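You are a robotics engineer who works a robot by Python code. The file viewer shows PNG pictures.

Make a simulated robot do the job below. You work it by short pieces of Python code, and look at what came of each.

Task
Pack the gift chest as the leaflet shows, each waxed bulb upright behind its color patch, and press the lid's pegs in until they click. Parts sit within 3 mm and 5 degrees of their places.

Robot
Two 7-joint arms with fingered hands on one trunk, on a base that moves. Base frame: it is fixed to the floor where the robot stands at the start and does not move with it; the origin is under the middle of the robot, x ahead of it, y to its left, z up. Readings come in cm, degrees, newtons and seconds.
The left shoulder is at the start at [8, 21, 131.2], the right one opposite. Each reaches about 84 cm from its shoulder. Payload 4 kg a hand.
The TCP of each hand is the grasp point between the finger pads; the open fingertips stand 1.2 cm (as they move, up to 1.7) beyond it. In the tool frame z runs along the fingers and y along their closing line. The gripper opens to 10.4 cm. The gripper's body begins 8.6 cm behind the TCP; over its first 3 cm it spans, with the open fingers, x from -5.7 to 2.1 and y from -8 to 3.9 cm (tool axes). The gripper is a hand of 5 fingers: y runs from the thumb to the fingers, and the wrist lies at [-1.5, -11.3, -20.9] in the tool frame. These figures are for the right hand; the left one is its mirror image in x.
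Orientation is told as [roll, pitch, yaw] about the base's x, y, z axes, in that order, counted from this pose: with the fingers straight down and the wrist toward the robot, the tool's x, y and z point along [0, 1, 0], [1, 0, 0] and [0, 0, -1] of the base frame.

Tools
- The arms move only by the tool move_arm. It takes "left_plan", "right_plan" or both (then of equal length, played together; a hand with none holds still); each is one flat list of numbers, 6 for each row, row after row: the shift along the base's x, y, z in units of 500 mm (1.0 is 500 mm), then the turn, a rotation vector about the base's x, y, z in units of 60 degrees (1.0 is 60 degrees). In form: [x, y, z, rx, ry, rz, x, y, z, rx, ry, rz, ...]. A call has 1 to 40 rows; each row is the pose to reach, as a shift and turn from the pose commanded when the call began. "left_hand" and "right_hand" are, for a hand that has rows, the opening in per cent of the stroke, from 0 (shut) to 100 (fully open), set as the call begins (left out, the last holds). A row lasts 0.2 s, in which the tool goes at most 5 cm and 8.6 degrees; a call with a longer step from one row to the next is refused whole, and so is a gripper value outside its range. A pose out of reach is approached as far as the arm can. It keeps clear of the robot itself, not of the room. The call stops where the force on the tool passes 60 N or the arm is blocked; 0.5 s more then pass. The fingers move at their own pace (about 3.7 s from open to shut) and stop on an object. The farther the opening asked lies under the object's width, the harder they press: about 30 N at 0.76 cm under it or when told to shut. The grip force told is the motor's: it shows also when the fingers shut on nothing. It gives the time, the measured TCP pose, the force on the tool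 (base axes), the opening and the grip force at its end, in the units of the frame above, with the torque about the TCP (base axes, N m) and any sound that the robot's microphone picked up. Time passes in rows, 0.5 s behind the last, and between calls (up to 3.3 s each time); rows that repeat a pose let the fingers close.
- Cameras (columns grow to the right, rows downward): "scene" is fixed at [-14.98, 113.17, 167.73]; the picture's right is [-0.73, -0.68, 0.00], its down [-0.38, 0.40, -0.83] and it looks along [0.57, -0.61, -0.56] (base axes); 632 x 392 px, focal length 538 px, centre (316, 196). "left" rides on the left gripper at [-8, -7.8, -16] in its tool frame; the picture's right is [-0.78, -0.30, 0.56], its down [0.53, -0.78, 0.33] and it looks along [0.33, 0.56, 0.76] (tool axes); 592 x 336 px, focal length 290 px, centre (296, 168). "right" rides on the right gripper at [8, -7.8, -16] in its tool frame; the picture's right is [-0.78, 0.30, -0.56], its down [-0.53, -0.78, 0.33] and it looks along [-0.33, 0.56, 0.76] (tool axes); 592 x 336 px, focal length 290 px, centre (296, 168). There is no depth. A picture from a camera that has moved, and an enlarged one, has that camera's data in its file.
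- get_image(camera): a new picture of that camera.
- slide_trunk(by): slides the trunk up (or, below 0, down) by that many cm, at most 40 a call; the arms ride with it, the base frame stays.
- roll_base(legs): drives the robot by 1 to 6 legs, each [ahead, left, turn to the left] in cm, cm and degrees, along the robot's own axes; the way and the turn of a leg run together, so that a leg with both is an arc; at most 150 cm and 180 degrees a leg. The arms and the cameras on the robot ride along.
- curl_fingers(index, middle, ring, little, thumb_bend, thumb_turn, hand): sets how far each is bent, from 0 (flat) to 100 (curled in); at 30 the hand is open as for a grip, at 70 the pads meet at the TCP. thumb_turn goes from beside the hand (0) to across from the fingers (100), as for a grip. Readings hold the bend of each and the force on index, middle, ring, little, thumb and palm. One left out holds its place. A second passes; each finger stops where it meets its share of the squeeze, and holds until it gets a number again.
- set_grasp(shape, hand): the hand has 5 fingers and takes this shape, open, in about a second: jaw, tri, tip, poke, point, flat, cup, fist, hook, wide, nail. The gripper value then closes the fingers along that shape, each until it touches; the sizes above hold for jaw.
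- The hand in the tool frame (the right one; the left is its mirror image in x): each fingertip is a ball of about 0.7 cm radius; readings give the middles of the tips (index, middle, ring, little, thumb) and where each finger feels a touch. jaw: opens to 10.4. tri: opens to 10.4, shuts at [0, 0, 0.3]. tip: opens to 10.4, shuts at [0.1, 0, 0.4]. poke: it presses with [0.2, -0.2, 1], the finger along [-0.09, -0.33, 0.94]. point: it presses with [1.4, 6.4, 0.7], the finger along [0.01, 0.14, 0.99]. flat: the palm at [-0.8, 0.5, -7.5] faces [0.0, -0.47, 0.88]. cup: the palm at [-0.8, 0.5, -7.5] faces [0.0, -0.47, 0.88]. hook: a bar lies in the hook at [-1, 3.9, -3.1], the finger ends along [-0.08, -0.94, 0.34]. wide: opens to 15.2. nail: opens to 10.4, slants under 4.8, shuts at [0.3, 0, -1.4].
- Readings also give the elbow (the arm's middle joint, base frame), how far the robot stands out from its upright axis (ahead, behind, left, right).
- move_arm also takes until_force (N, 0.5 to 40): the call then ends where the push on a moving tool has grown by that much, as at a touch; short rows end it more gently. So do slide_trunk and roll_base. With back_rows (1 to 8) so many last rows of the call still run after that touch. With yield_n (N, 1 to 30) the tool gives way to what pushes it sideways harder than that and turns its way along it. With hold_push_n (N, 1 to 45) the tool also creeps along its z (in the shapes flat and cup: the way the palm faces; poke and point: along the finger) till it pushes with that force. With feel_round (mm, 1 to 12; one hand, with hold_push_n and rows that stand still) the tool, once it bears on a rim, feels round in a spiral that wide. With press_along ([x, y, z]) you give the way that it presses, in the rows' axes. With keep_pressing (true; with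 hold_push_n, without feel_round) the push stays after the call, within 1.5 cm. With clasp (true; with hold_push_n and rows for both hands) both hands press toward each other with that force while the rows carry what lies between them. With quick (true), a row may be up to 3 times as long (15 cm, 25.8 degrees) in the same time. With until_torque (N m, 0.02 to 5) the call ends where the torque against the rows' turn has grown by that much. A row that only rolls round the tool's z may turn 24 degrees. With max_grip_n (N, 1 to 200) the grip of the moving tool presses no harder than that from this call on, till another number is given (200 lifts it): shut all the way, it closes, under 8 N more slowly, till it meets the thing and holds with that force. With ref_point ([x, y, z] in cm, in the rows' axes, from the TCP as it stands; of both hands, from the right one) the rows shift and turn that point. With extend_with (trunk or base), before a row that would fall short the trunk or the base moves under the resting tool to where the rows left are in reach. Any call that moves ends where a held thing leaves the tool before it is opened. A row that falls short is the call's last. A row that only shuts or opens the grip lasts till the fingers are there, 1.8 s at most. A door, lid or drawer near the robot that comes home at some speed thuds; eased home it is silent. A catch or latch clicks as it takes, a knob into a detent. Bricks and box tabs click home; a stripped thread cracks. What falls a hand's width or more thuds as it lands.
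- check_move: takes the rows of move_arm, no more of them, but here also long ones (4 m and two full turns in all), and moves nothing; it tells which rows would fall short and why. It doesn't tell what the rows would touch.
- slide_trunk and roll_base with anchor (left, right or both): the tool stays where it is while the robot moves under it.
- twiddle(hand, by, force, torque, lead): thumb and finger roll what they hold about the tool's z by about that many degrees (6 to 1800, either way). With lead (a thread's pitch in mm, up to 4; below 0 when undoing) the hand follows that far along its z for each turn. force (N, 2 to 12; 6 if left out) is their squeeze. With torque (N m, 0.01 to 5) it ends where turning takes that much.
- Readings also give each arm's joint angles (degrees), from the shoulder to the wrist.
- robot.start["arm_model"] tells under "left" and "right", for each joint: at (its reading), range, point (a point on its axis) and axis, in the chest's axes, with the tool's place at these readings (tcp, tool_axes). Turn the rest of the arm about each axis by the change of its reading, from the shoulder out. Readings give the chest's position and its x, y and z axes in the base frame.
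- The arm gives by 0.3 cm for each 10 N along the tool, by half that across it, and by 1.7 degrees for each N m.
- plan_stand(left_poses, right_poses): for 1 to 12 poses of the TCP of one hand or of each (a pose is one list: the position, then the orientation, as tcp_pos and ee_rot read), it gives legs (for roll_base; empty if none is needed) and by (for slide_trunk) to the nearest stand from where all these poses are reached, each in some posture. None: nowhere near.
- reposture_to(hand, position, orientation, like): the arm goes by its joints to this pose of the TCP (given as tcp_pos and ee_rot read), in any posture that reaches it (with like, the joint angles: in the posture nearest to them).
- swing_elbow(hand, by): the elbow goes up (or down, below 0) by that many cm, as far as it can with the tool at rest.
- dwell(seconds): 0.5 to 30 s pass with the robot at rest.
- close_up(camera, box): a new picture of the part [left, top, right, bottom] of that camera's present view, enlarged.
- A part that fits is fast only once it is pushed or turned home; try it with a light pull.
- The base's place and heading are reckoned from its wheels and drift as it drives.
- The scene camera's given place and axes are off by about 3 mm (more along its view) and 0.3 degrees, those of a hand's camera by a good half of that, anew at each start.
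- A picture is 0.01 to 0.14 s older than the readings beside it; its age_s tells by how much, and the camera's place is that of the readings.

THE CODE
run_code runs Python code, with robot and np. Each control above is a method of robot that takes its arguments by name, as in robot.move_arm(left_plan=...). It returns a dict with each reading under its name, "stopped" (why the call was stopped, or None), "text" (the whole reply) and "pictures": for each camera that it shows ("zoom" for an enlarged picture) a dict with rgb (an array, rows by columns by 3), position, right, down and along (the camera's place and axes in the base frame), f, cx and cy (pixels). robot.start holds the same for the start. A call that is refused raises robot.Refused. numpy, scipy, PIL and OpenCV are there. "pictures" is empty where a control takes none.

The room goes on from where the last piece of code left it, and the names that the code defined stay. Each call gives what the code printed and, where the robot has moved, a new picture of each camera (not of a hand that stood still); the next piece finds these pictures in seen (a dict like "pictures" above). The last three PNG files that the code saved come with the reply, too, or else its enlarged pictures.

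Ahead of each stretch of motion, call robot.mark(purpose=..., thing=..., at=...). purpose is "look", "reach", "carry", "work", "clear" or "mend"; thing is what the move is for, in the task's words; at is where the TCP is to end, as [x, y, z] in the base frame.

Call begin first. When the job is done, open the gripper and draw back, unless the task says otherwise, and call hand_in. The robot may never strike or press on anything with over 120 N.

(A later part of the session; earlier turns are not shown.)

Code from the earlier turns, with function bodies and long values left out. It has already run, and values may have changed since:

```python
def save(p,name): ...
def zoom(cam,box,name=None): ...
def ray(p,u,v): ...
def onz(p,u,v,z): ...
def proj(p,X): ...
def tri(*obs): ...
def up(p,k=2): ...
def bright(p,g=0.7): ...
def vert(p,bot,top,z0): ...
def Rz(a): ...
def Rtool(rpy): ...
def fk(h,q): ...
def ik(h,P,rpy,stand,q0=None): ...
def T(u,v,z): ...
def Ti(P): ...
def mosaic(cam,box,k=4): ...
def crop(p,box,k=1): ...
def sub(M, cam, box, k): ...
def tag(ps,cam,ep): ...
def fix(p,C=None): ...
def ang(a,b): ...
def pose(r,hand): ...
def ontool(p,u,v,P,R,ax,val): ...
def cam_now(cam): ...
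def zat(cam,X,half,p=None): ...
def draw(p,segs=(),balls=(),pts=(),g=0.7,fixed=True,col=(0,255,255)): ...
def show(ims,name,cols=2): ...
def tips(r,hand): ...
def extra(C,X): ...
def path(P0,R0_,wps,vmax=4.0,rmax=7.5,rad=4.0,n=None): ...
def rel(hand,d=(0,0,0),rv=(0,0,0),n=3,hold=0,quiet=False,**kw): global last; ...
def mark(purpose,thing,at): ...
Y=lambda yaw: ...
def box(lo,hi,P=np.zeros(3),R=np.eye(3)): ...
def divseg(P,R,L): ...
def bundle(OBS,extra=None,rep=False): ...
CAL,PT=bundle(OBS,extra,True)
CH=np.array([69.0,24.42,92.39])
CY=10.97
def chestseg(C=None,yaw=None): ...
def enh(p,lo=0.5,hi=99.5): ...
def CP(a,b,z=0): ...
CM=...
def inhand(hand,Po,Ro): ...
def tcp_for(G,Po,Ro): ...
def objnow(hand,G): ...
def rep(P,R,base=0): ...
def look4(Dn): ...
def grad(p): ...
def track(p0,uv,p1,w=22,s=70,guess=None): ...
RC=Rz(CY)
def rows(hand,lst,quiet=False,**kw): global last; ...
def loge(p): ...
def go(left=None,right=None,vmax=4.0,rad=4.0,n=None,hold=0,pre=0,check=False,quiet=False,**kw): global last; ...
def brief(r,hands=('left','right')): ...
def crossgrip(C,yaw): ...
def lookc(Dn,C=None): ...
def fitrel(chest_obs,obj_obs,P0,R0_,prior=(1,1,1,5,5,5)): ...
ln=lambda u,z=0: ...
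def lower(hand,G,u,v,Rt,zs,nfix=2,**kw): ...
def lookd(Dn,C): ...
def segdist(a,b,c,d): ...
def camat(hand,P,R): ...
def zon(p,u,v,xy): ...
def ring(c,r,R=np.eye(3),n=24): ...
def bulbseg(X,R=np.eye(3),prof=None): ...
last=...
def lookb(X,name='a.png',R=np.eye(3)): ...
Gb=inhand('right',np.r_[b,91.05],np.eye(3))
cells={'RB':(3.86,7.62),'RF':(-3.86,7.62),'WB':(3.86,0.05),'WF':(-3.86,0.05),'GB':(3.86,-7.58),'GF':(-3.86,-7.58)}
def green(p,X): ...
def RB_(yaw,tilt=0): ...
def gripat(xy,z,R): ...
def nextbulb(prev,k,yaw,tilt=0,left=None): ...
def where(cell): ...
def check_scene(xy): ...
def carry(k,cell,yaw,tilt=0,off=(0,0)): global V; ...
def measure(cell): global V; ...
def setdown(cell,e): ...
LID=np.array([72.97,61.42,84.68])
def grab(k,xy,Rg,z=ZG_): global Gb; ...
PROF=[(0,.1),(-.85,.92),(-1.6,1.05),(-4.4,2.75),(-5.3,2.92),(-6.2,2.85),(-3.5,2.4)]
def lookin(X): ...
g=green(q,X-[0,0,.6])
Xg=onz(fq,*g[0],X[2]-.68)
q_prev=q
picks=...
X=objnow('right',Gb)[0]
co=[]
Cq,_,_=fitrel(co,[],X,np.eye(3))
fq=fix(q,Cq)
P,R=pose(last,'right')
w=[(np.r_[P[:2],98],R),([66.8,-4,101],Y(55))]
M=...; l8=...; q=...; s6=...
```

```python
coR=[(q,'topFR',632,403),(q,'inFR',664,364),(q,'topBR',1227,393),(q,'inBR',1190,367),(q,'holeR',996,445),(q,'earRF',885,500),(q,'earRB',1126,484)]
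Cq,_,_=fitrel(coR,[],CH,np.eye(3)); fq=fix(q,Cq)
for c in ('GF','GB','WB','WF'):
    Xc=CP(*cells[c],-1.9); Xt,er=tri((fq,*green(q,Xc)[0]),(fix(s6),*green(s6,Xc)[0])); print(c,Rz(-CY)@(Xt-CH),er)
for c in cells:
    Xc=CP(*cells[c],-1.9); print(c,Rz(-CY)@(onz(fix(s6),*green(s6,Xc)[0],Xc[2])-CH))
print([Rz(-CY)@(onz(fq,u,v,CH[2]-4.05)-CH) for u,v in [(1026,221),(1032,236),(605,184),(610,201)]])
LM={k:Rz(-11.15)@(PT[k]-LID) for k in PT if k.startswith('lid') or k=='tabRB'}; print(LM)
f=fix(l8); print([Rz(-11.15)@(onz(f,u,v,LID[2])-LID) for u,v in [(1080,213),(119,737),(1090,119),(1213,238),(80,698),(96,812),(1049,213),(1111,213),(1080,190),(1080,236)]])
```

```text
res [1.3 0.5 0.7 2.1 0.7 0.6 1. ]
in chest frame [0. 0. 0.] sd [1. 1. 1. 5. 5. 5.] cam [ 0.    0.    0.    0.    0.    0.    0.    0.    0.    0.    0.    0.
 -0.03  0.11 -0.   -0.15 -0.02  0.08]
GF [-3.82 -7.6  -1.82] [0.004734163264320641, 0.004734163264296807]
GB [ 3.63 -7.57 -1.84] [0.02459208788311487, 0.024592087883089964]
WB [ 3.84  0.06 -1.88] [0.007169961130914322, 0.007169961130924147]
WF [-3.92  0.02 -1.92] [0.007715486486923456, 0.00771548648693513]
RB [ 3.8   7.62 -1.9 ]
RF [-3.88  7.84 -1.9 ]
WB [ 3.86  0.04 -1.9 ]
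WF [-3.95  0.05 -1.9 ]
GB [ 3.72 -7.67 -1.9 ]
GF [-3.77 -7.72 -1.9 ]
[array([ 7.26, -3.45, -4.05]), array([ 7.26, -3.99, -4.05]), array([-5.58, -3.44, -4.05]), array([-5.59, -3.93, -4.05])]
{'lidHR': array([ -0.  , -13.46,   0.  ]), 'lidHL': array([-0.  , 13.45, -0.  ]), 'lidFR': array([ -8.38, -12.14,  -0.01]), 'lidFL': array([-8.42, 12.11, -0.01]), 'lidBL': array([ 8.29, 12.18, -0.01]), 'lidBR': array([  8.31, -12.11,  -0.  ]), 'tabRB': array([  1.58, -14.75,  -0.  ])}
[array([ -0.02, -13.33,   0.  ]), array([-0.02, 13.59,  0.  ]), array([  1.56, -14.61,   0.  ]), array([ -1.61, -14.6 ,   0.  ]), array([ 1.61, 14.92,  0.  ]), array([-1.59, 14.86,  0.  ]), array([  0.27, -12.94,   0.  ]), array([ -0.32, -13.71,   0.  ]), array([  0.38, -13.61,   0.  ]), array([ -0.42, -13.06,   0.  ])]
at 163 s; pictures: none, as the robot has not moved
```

```python
Xc=CP(3.63,-7.57,-1.28)
z1=zat('scene',CP(2.5,-9.5,-1.2),24); z2=zat('right',CP(2,-10.5,-1),49); z3=zat('scene',CP(-2.5,10,-0.8),24)
Xr=CP(-3.86,7.77,-1.28)
ims=[draw(up(z1),segs=bulbseg(Xc,prof=[PROF[0],PROF[1],PROF[2],PROF[4]])+ring(CP(0,-13.45),.48),pts=[CP(*CM[k]) for k in CM]),
     draw(fix(up(z2),Cq),segs=bulbseg(Xc,prof=[PROF[0],PROF[1],PROF[2],PROF[4]])+ring(CP(0,-13.45),.48),pts=[CP(*CM[k]) for k in CM],fixed=False),
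     draw(up(z3),segs=bulbseg(Xr,prof=PROF[:3])+ring(CP(0,13.45),.48),pts=[CP(*CM[k]) for k in CM])]
for i,n in zip(ims,'abc'): show(i,n+'.png')
```

```text
at 163 s; pictures: a.png, b.png, c.png
```

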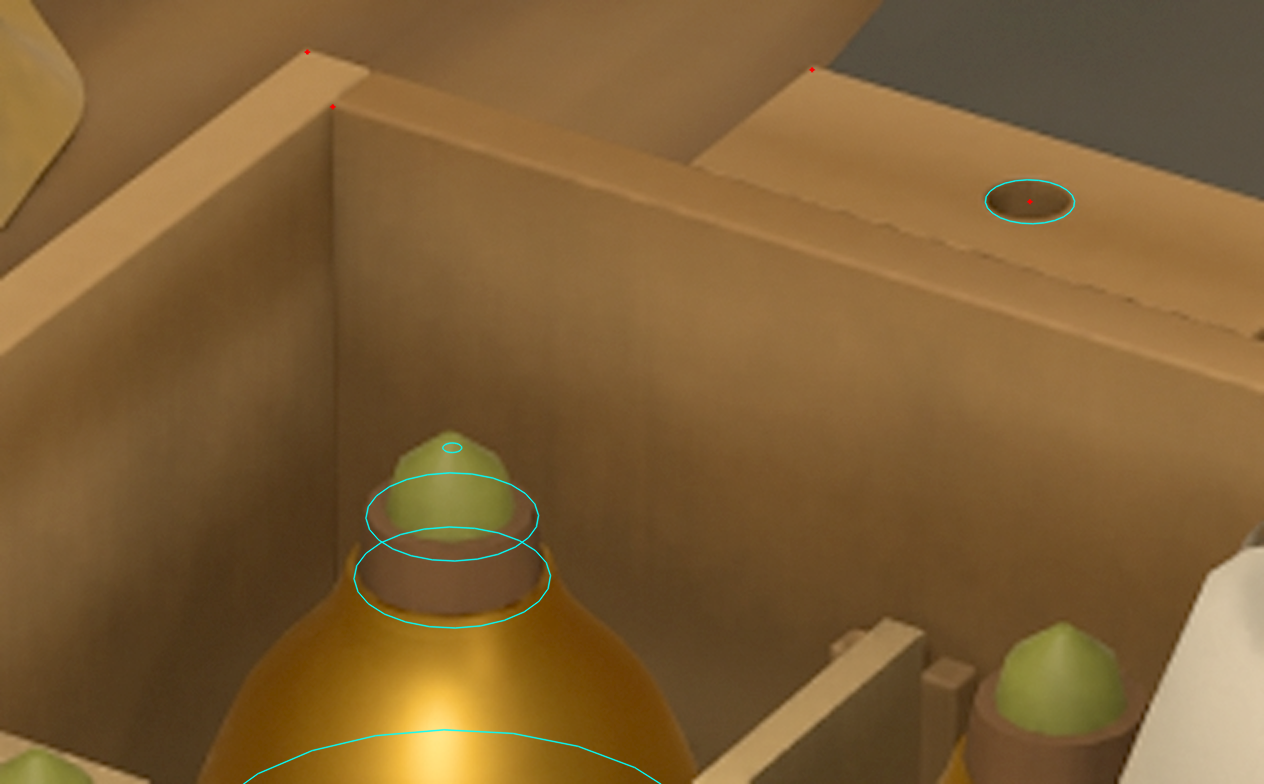

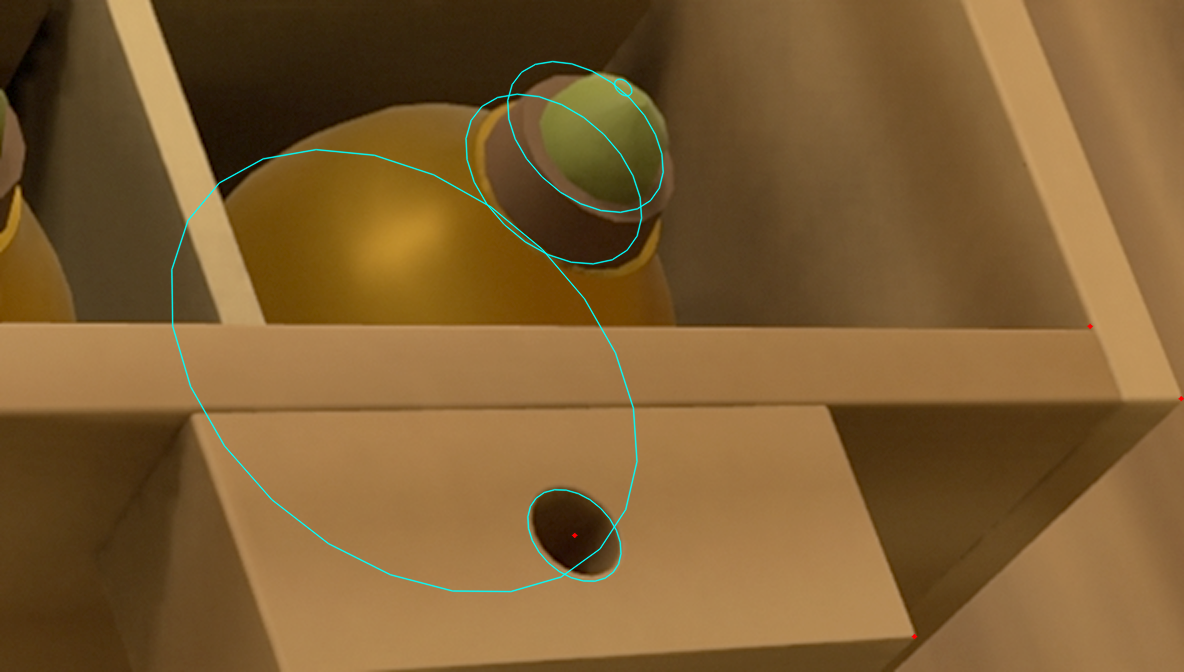

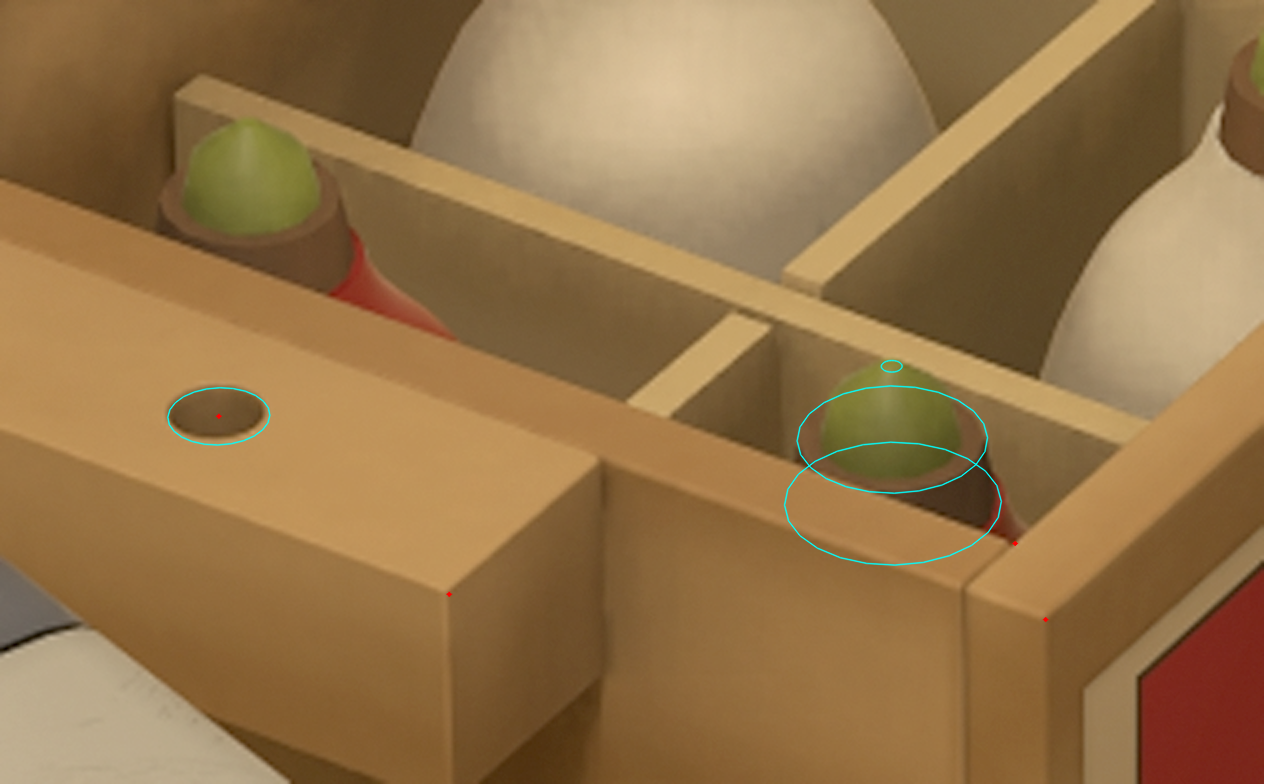

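```python
gP=np.r_[LID[:2]+[0,0.08],86.15]
mark('reach','lid',gP)
go(left=[(gP,Y(11.15))],vmax=2,left_hand=32)
rel('left',n=1,left_hand=0,max_grip_n=14)
M=mosaic('left',[150,0,592,336]); l8=sub(M,'left',[170,30,592,336],.8)
show(draw(l8,pts=[PT[k] for k in PT if k.startswith('lid')]),'a.png')
s8=up(zat('scene',LID,75)); show(draw(s8,pts=[PT[k] for k in PT if k.startswith('lid')]),'b.png')
```

```text
t 164.1 stopped None
  left [72.86, 61.51, 86.13] [0.4, 0.2, 11.1] F [0.5, 0.4, 1.2] M [0.03, -0.01, 0.0] gap 3.07 grip 0.0 [0.1, 0.1, 0.1, 0.1, 0.0, 0.0] 
   tips [[-0.85, 2.35, 0.36], [0.79, 2.4, 0.41], [-0.03, -2.39, 0.28]] q [31.4, 25.6, -44.4, 74.6, 9.4, -57.1, 13.0]
t 165.6 stopped None
  left [72.85, 61.51, 86.12] [0.4, 0.2, 11.1] F [0.5, -0.5, 0.7] M [0.02, 0.0, -0.01] gap 1.06 grip 14.3 [6.5, 7.1, 0.0, 0.0, 13.6, 0.0] 
   tips [[-0.91, 1.23, 0.41], [0.84, 1.19, 0.41], [-0.07, -1.37, 0.36]] q [31.4, 25.5, -44.4, 74.6, 9.4, -57.1, 13.0]
   left_mean force [0.0, 0.15, 0.09]
   left_touch [[-0.95, 0.7, 0.44], [0.83, 0.66, 0.4], None, None, [0.02, -0.82, 0.38]]
   right_mean force [0.17, -0.05, -0.05]
at 166 s; pictures: scene, left, a.png, b.png
```

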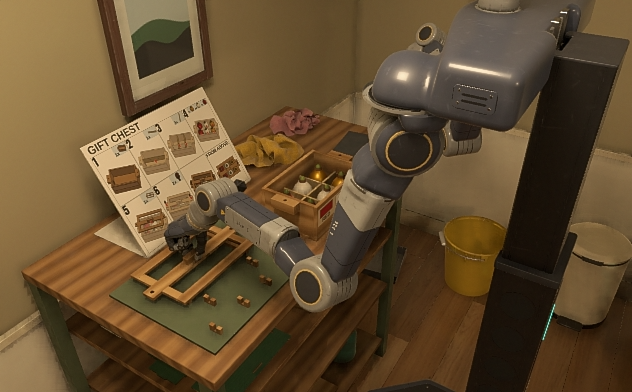

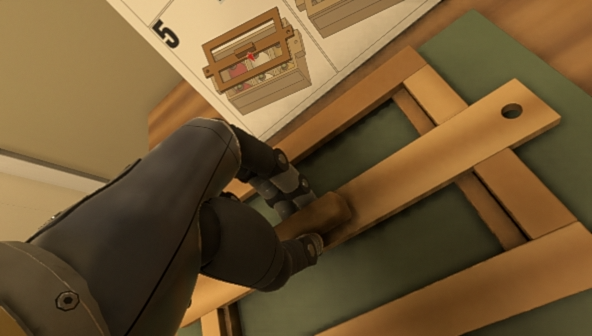

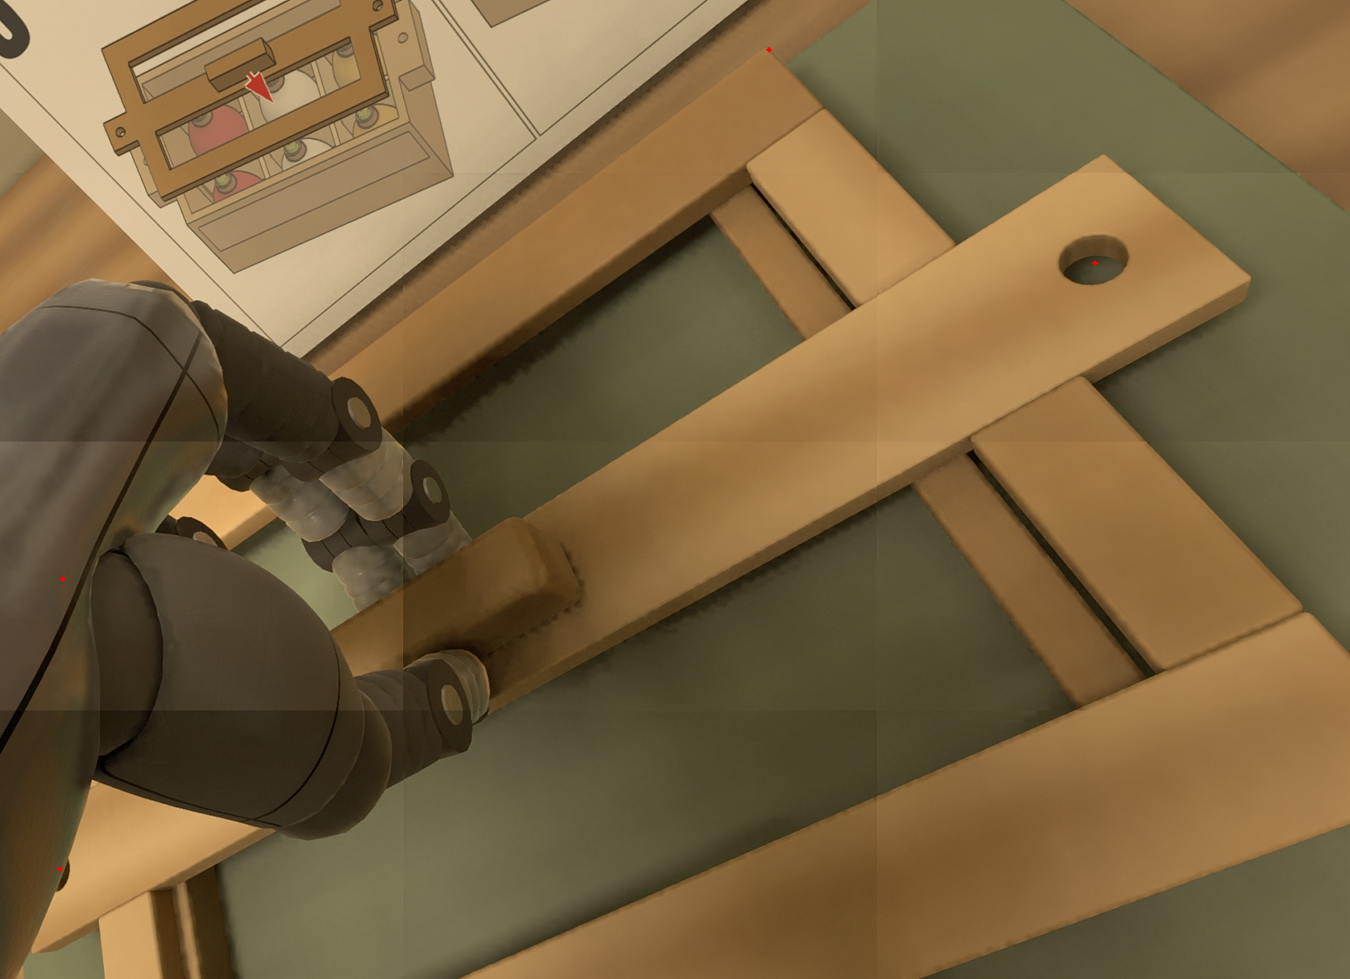

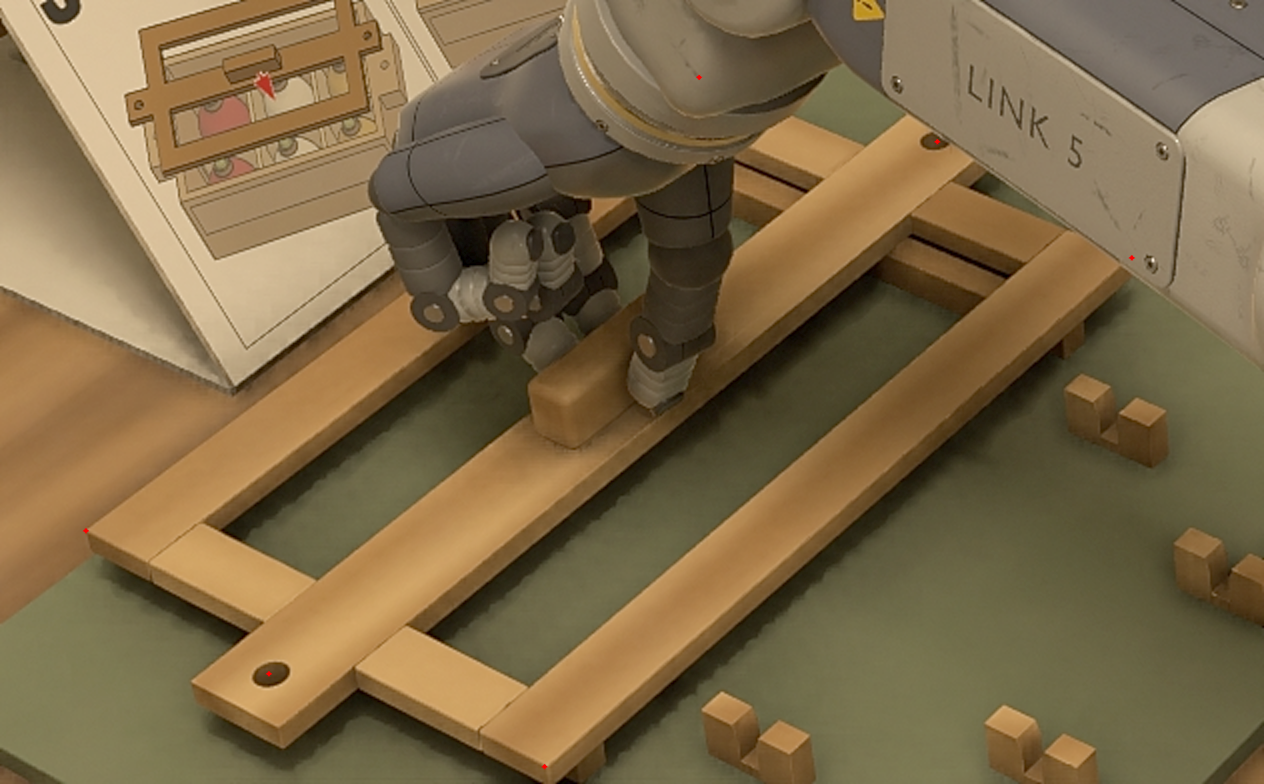

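```python
G=inhand('left',LID+[0,0.05,0],Rz(11.4))
P,R=pose(last,'left'); tP,tR=tcp_for(G,CP(0,0,1.45),RC)
w=[(np.r_[P[:2],97.6],R),(np.r_[tP[:2],97.6],tR),(tP,tR)]
LMm={'HL':(0,13.45,0),'HR':(0,-13.45,0),'FL':(-8.37,12.12,0),'FR':(-8.37,-12.12,0),'BL':(8.37,12.12,0),'BR':(8.37,-12.12,0),'tRB':(1.59,-14.74,0),'tRF':(-1.59,-14.74,0),'tLB':(1.59,14.74,0),'tLF':(-1.59,14.74,0)}
def looklid():
    Ln=objnow('left',G); rep(*Ln); pts=[Ln[0]+Ln[1]@np.array(m) for m in LMm.values()]
    s=up(zat('scene',CP(0,12,0),40)); l=up(zat('left',CP(2,-13,0),99)); r_=up(zat('right',CP(0,-12,0),80))
    for p,n in ((s,'a'),(l,'b'),(r_,'c')): show(draw(enh(p),g=1),n+'.png')
    return Ln,s,l,r_
if go(left=w,check=True):
    mark('carry','lid',tP-[0,0,.65]); go(left=w,rad=3,vmax=3.2,hold=1)
    Ln,s9,l9,r9=looklid()
```

```text
15 every row is in reach
t 169.8 stopped None
  left [69.11, 24.47, 95.23] [0.0, 0.3, 10.7] F [0.6, 0.5, -1.5] M [-0.01, 0.0, 0.0] gap 0.98 grip 14.0 [6.3, 7.2, 0.0, 0.0, 13.5, 0.1] 
   tips [[-0.91, 1.23, 0.41], [0.84, 1.19, 0.41], [-0.07, -1.37, 0.36]] q [-23.5, 44.1, -49.7, 71.4, -1.6, -87.7, 67.6]
   left_touch [[-0.96, 0.68, 0.41], [0.87, 0.78, 0.34], None, None, [-0.07, -0.88, 0.29]]
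obj in chest [ 0.22 -0.04  1.4 ] [-0.4   0.1   0.03]
at 170 s; pictures: scene, left, a.png, b.png, c.png
```

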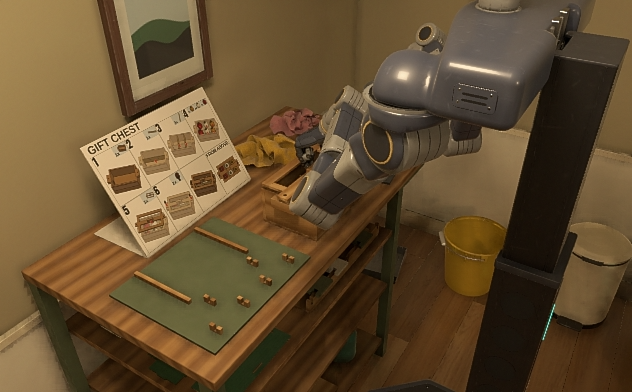

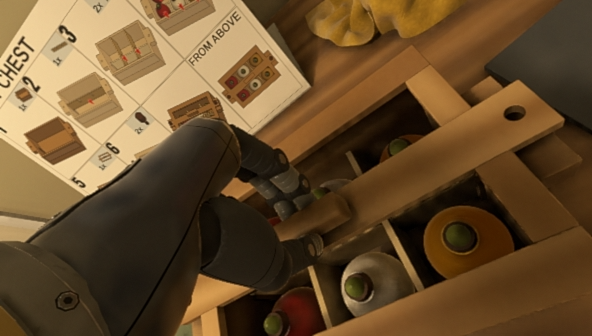

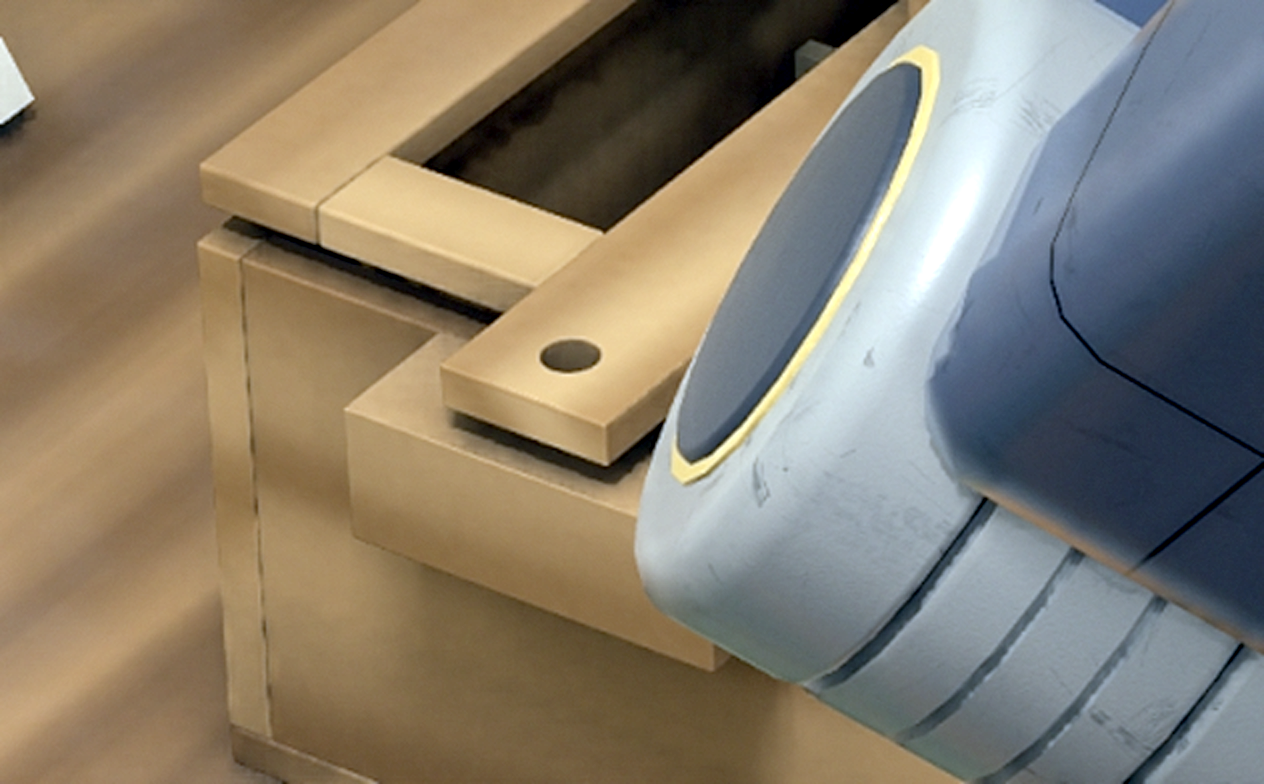

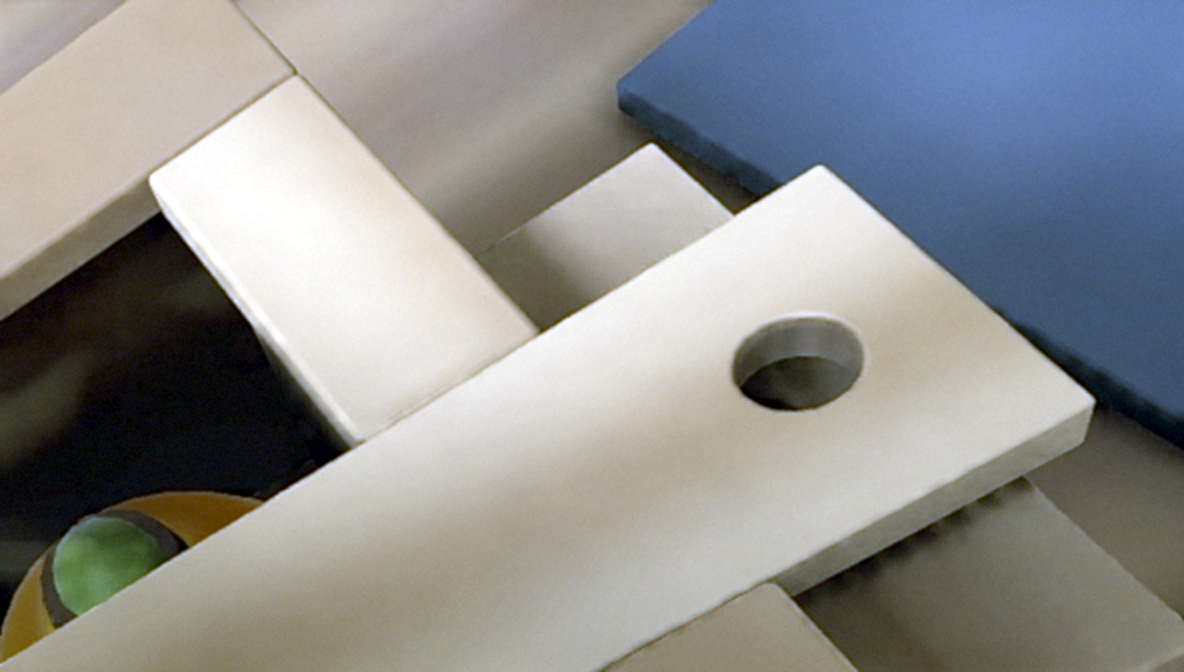

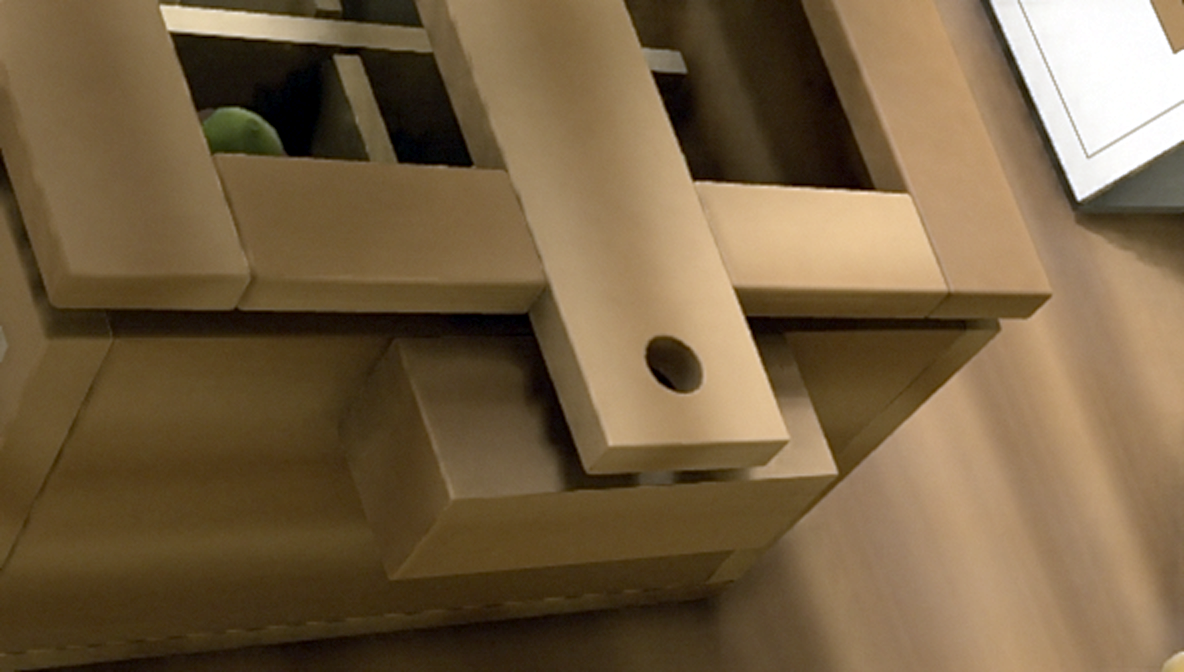

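```python
CM['botBL']=(8.37,12.11,-10.42)
co=[(s9,'topBL',197,243),(s9,'earLB',344,408),(l9,'earRB',651,141),(r9,'topFR',48,338),(r9,'topBR',1003,328),(r9,'earRF',453,499),(r9,'earRB',839,475)]+coR
oo=[(s9,LMm['HL'],570.5,355.5),(s9,LMm['BL'],199,165),(s9,LMm['tLB'],440,366),(s9,LMm['tLF'],607,426),(l9,LMm['HR'],799,360),(l9,LMm['tRB'],821,163),(l9,LMm['tRF'],1097,401),
(r9,LMm['HR'],674,364),(r9,LMm['tRB'],790,439),(r9,LMm['tRF'],609,446),(r9,LMm['BR'],1052,294),(r9,LMm['FR'],68,274)]
Cq,Pd,Rd=fitrel(co,oo,*Ln); rep(Pd,Rd)
for k in ('HL','HR'): print(k,Rz(-CY)@(Pd+Rd@LMm[k]-CH))
```

```text
res [0.2 0.2 1.5 3.6 2.5 3.8 4.1 6.2 5.  3.3 4.6 4.  4.3 2.7 1.  0.1 0.8 1.
 1.5 0.3 2.7 1.2 1.  0.8 1.4 1.2]
in chest frame [-0.04 -0.2   1.48] sd [0.01 0.01 0.02 0.07 0.12 0.05] cam [ 0.02  0.01  0.   -0.    0.01  0.    0.1  -0.02  0.1  -0.18  0.07 -0.02
 -0.12  0.11 -0.09 -0.1   0.01  0.03]
obj in chest [-0.04 -0.2   1.48] [-0.45  0.39 -0.55]
HL [ 0.09 13.25  1.37]
HR [ -0.17 -13.65   1.58]
at 170 s; pictures: none, as the robot has not moved
```

```python
Cq,Pd,Rd=fitrel(co[:7],oo,*Ln); rep(Pd,Rd)
for k in ('HL','HR'): print(k,Rz(-CY)@(Pd+Rd@LMm[k]-CH))
print('thick',zon(fix(s9,Cq),608,467,(Pd+Rd@LMm['tLF'])[:2])[0]-(Pd+Rd@LMm['tLF'])[2])
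G=inhand('left',Pd,Rd)
lower('left',G,0,0,RC,[1.35,1.2,1.05,.9,.78],until_force=3)
Ln,s9,l9,r9=looklid()
```

```text
res [0.1 0.2 0.5 1.1 0.8 0.7 1.6 1.1 0.2 0.8 0.9 1.9 0.3 2.4 1.  1.1 0.8 1.1
 1.3]
in chest frame [-0.07 -0.18  1.5 ] sd [0.01 0.01 0.02 0.07 0.12 0.05] cam [ 0.02  0.01  0.   -0.    0.01  0.    0.08  0.03  0.07 -0.1   0.07 -0.02
 -0.1   0.11 -0.13 -0.06 -0.05 -0.02]
obj in chest [-0.07 -0.18  1.5 ] [-0.46  0.36 -0.57]
HL [ 0.06 13.27  1.39]
HR [ -0.2  -13.63   1.61]
thick -0.7537084808325147
t 171.4 stopped None
  left [69.04, 24.61, 94.5] [0.5, -0.5, 11.4] F [0.1, -1.5, 1.4] M [-0.04, -0.03, -0.03] gap 0.94 grip 14.4 [6.8, 6.5, 0.0, 0.0, 13.4, 0.0] 
   tips [[-0.87, 1.16, 0.37], [0.92, 1.13, 0.44], [-0.07, -1.37, 0.36]] q [-23.8, 43.5, -50.2, 70.7, -3.0, -87.4, 68.8]
   left_touch [[-0.79, 0.72, 0.39], [0.9, 0.71, 0.37], None, None, [0.03, -0.85, 0.35]]
obj in chest [-0.09 -0.02  0.76] [ 0.04 -0.44  0.13]
at 171 s; pictures: scene, left, a.png, b.png, c.png
```

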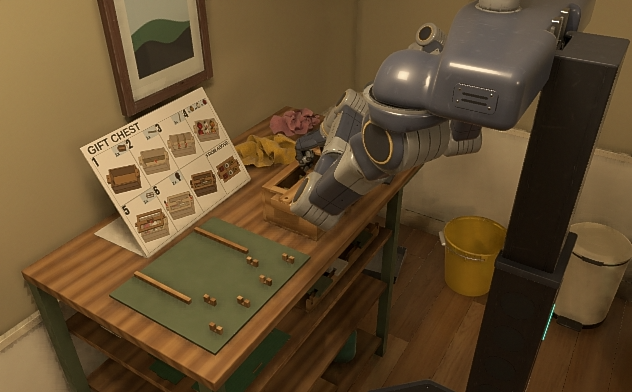

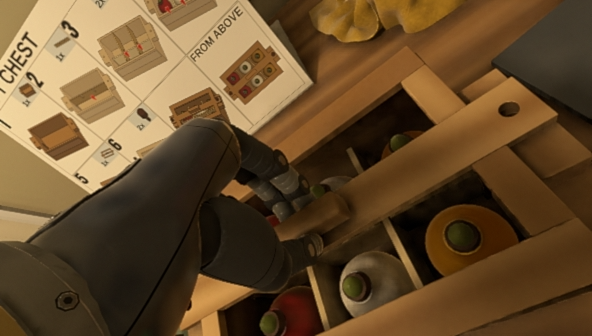

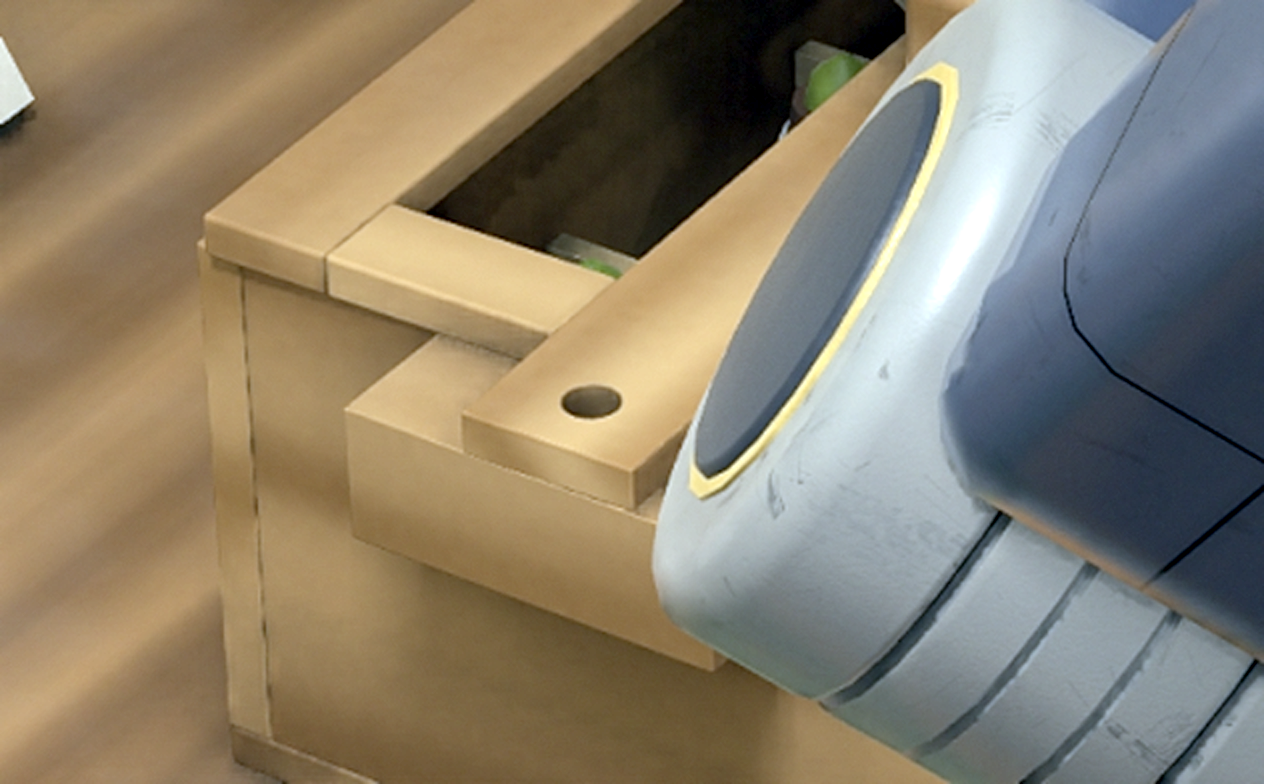

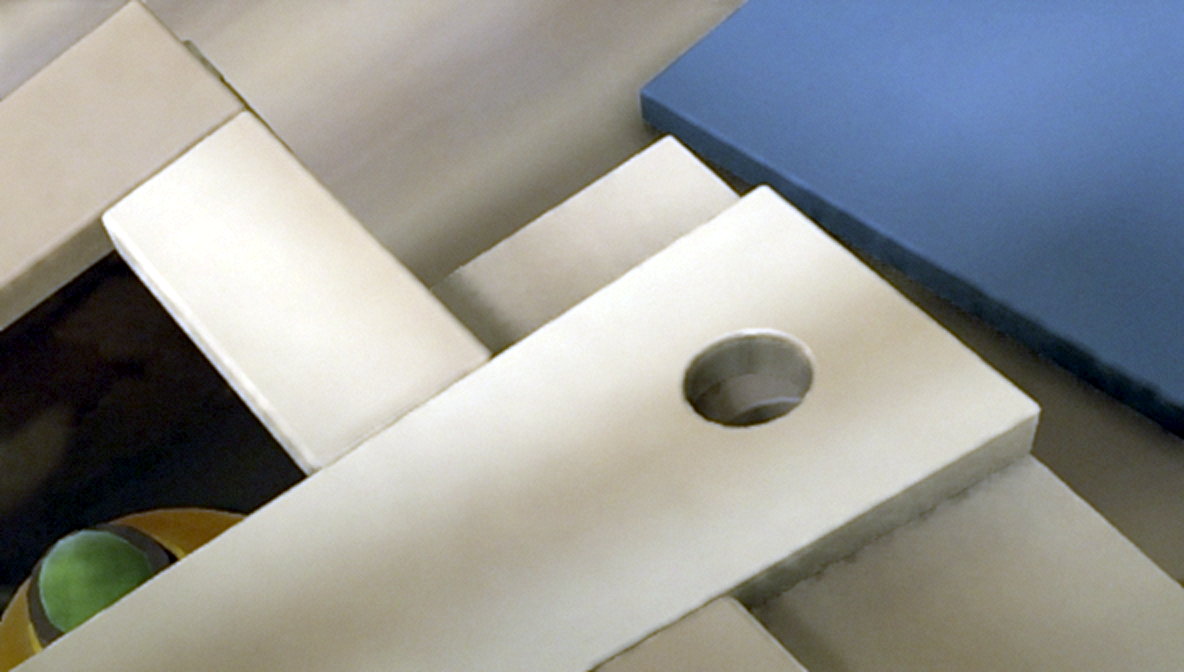

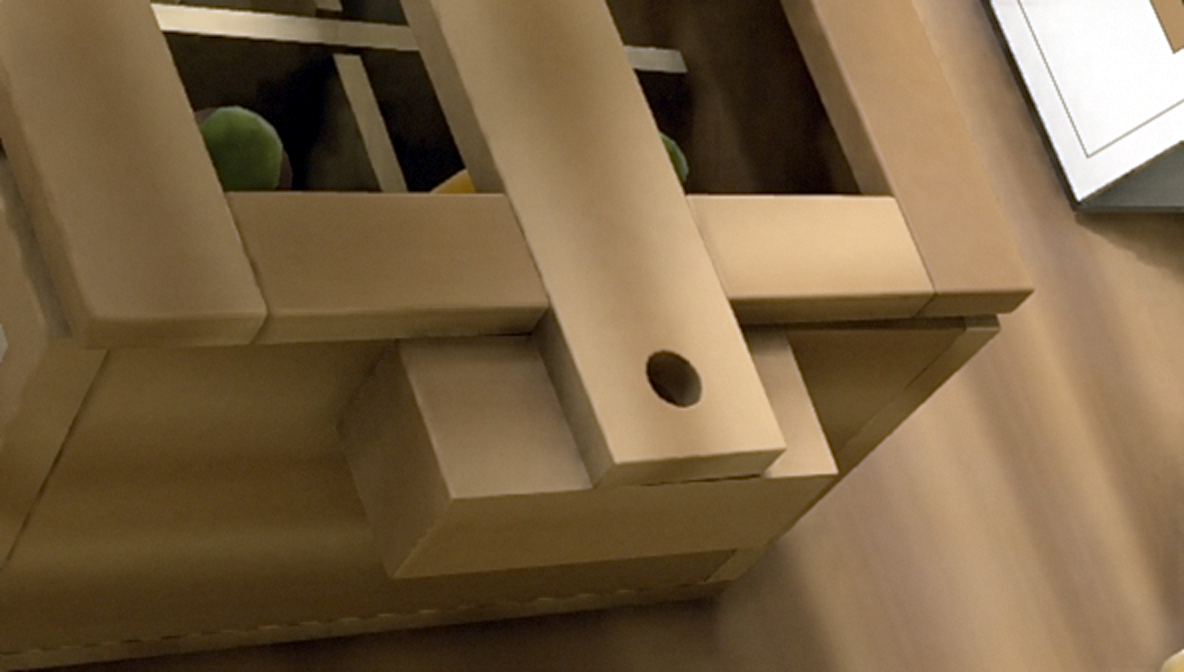

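```python
co=[(s9,'topBL',197,243),(s9,'earLB',344,408),(l9,'earRB',670,133),(r9,'topFR',48,338),(r9,'topBR',1003,328),(r9,'earRF',453,499),(r9,'earRB',839,475)]
oo=[(s9,LMm['HL'],591,401.5),(s9,LMm['BL'],203,216),(s9,LMm['tLB'],461,413),(s9,LMm['tLF'],632,472),(l9,LMm['HR'],748.5,376.5),(l9,LMm['tRB'],764,183),(l9,LMm['tRF'],1043,410),
(r9,LMm['HR'],673.5,378.5),(r9,LMm['tRB'],786,449),(r9,LMm['tRF'],614,463),(r9,LMm['BR'],1034,290),(r9,LMm['FR'],92,318)]
Cq,Pd,Rd=fitrel(co,oo,*Ln); rep(Pd,Rd)
for k in ('HL','HR'): print(k,Rz(-CY)@(Pd+Rd@LMm[k]-CH))
```

```text
res [0.2 0.2 0.8 0.9 1.2 0.8 1.2 0.8 0.3 0.4 0.7 2.6 1.2 2.4 1.3 0.9 0.8 1.1
 0.4]
in chest frame [-0.06  0.06  0.82] sd [0.01 0.01 0.02 0.06 0.12 0.05] cam [ 0.02  0.01  0.   -0.    0.01  0.   -0.    0.03  0.04 -0.05  0.   -0.05
 -0.11  0.1  -0.11 -0.05 -0.03 -0.07]
obj in chest [-0.06  0.06  0.82] [0.13 0.07 1.71]
HL [-0.46 13.5   0.85]
HR [  0.34 -13.38   0.79]
at 171 s; pictures: none, as the robot has not moved
```

```python
d=RC@[0.05,-0.05,0]
rows('left',[(d*.3+[0,0,.15],[0,0,-.3]),(d+[0,0,.2],[0,0,-1.2]),(d+[0,0,.18],[0,0,-1.7]),(d+[0,0,.1],[0,0,-1.7]),(d+[0,0,.06],[0,0,-1.7])])
Ln,s9,l9,r9=looklid()
```

```text
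t 172.5 stopped None
  left [69.16, 24.72, 94.51] [0.7, -0.3, 9.7] F [0.5, 0.3, -0.8] M [-0.02, -0.02, 0.0] gap 0.93 grip 14.2 [6.8, 6.4, 0.0, 0.0, 13.4, 0.0] 
   tips [[-0.87, 1.16, 0.37], [0.92, 1.13, 0.44], [-0.07, -1.37, 0.36]] q [-23.1, 43.4, -50.3, 71.2, -2.5, -86.5, 66.9]
   left_touch [[-0.79, 0.66, 0.4], [0.9, 0.74, 0.33], None, None, [0.02, -0.83, 0.29]]
obj in chest [0.04 0.08 0.77] [ 0.24 -0.24 -1.57]
at 173 s; pictures: scene, a.png, b.png, c.png
```

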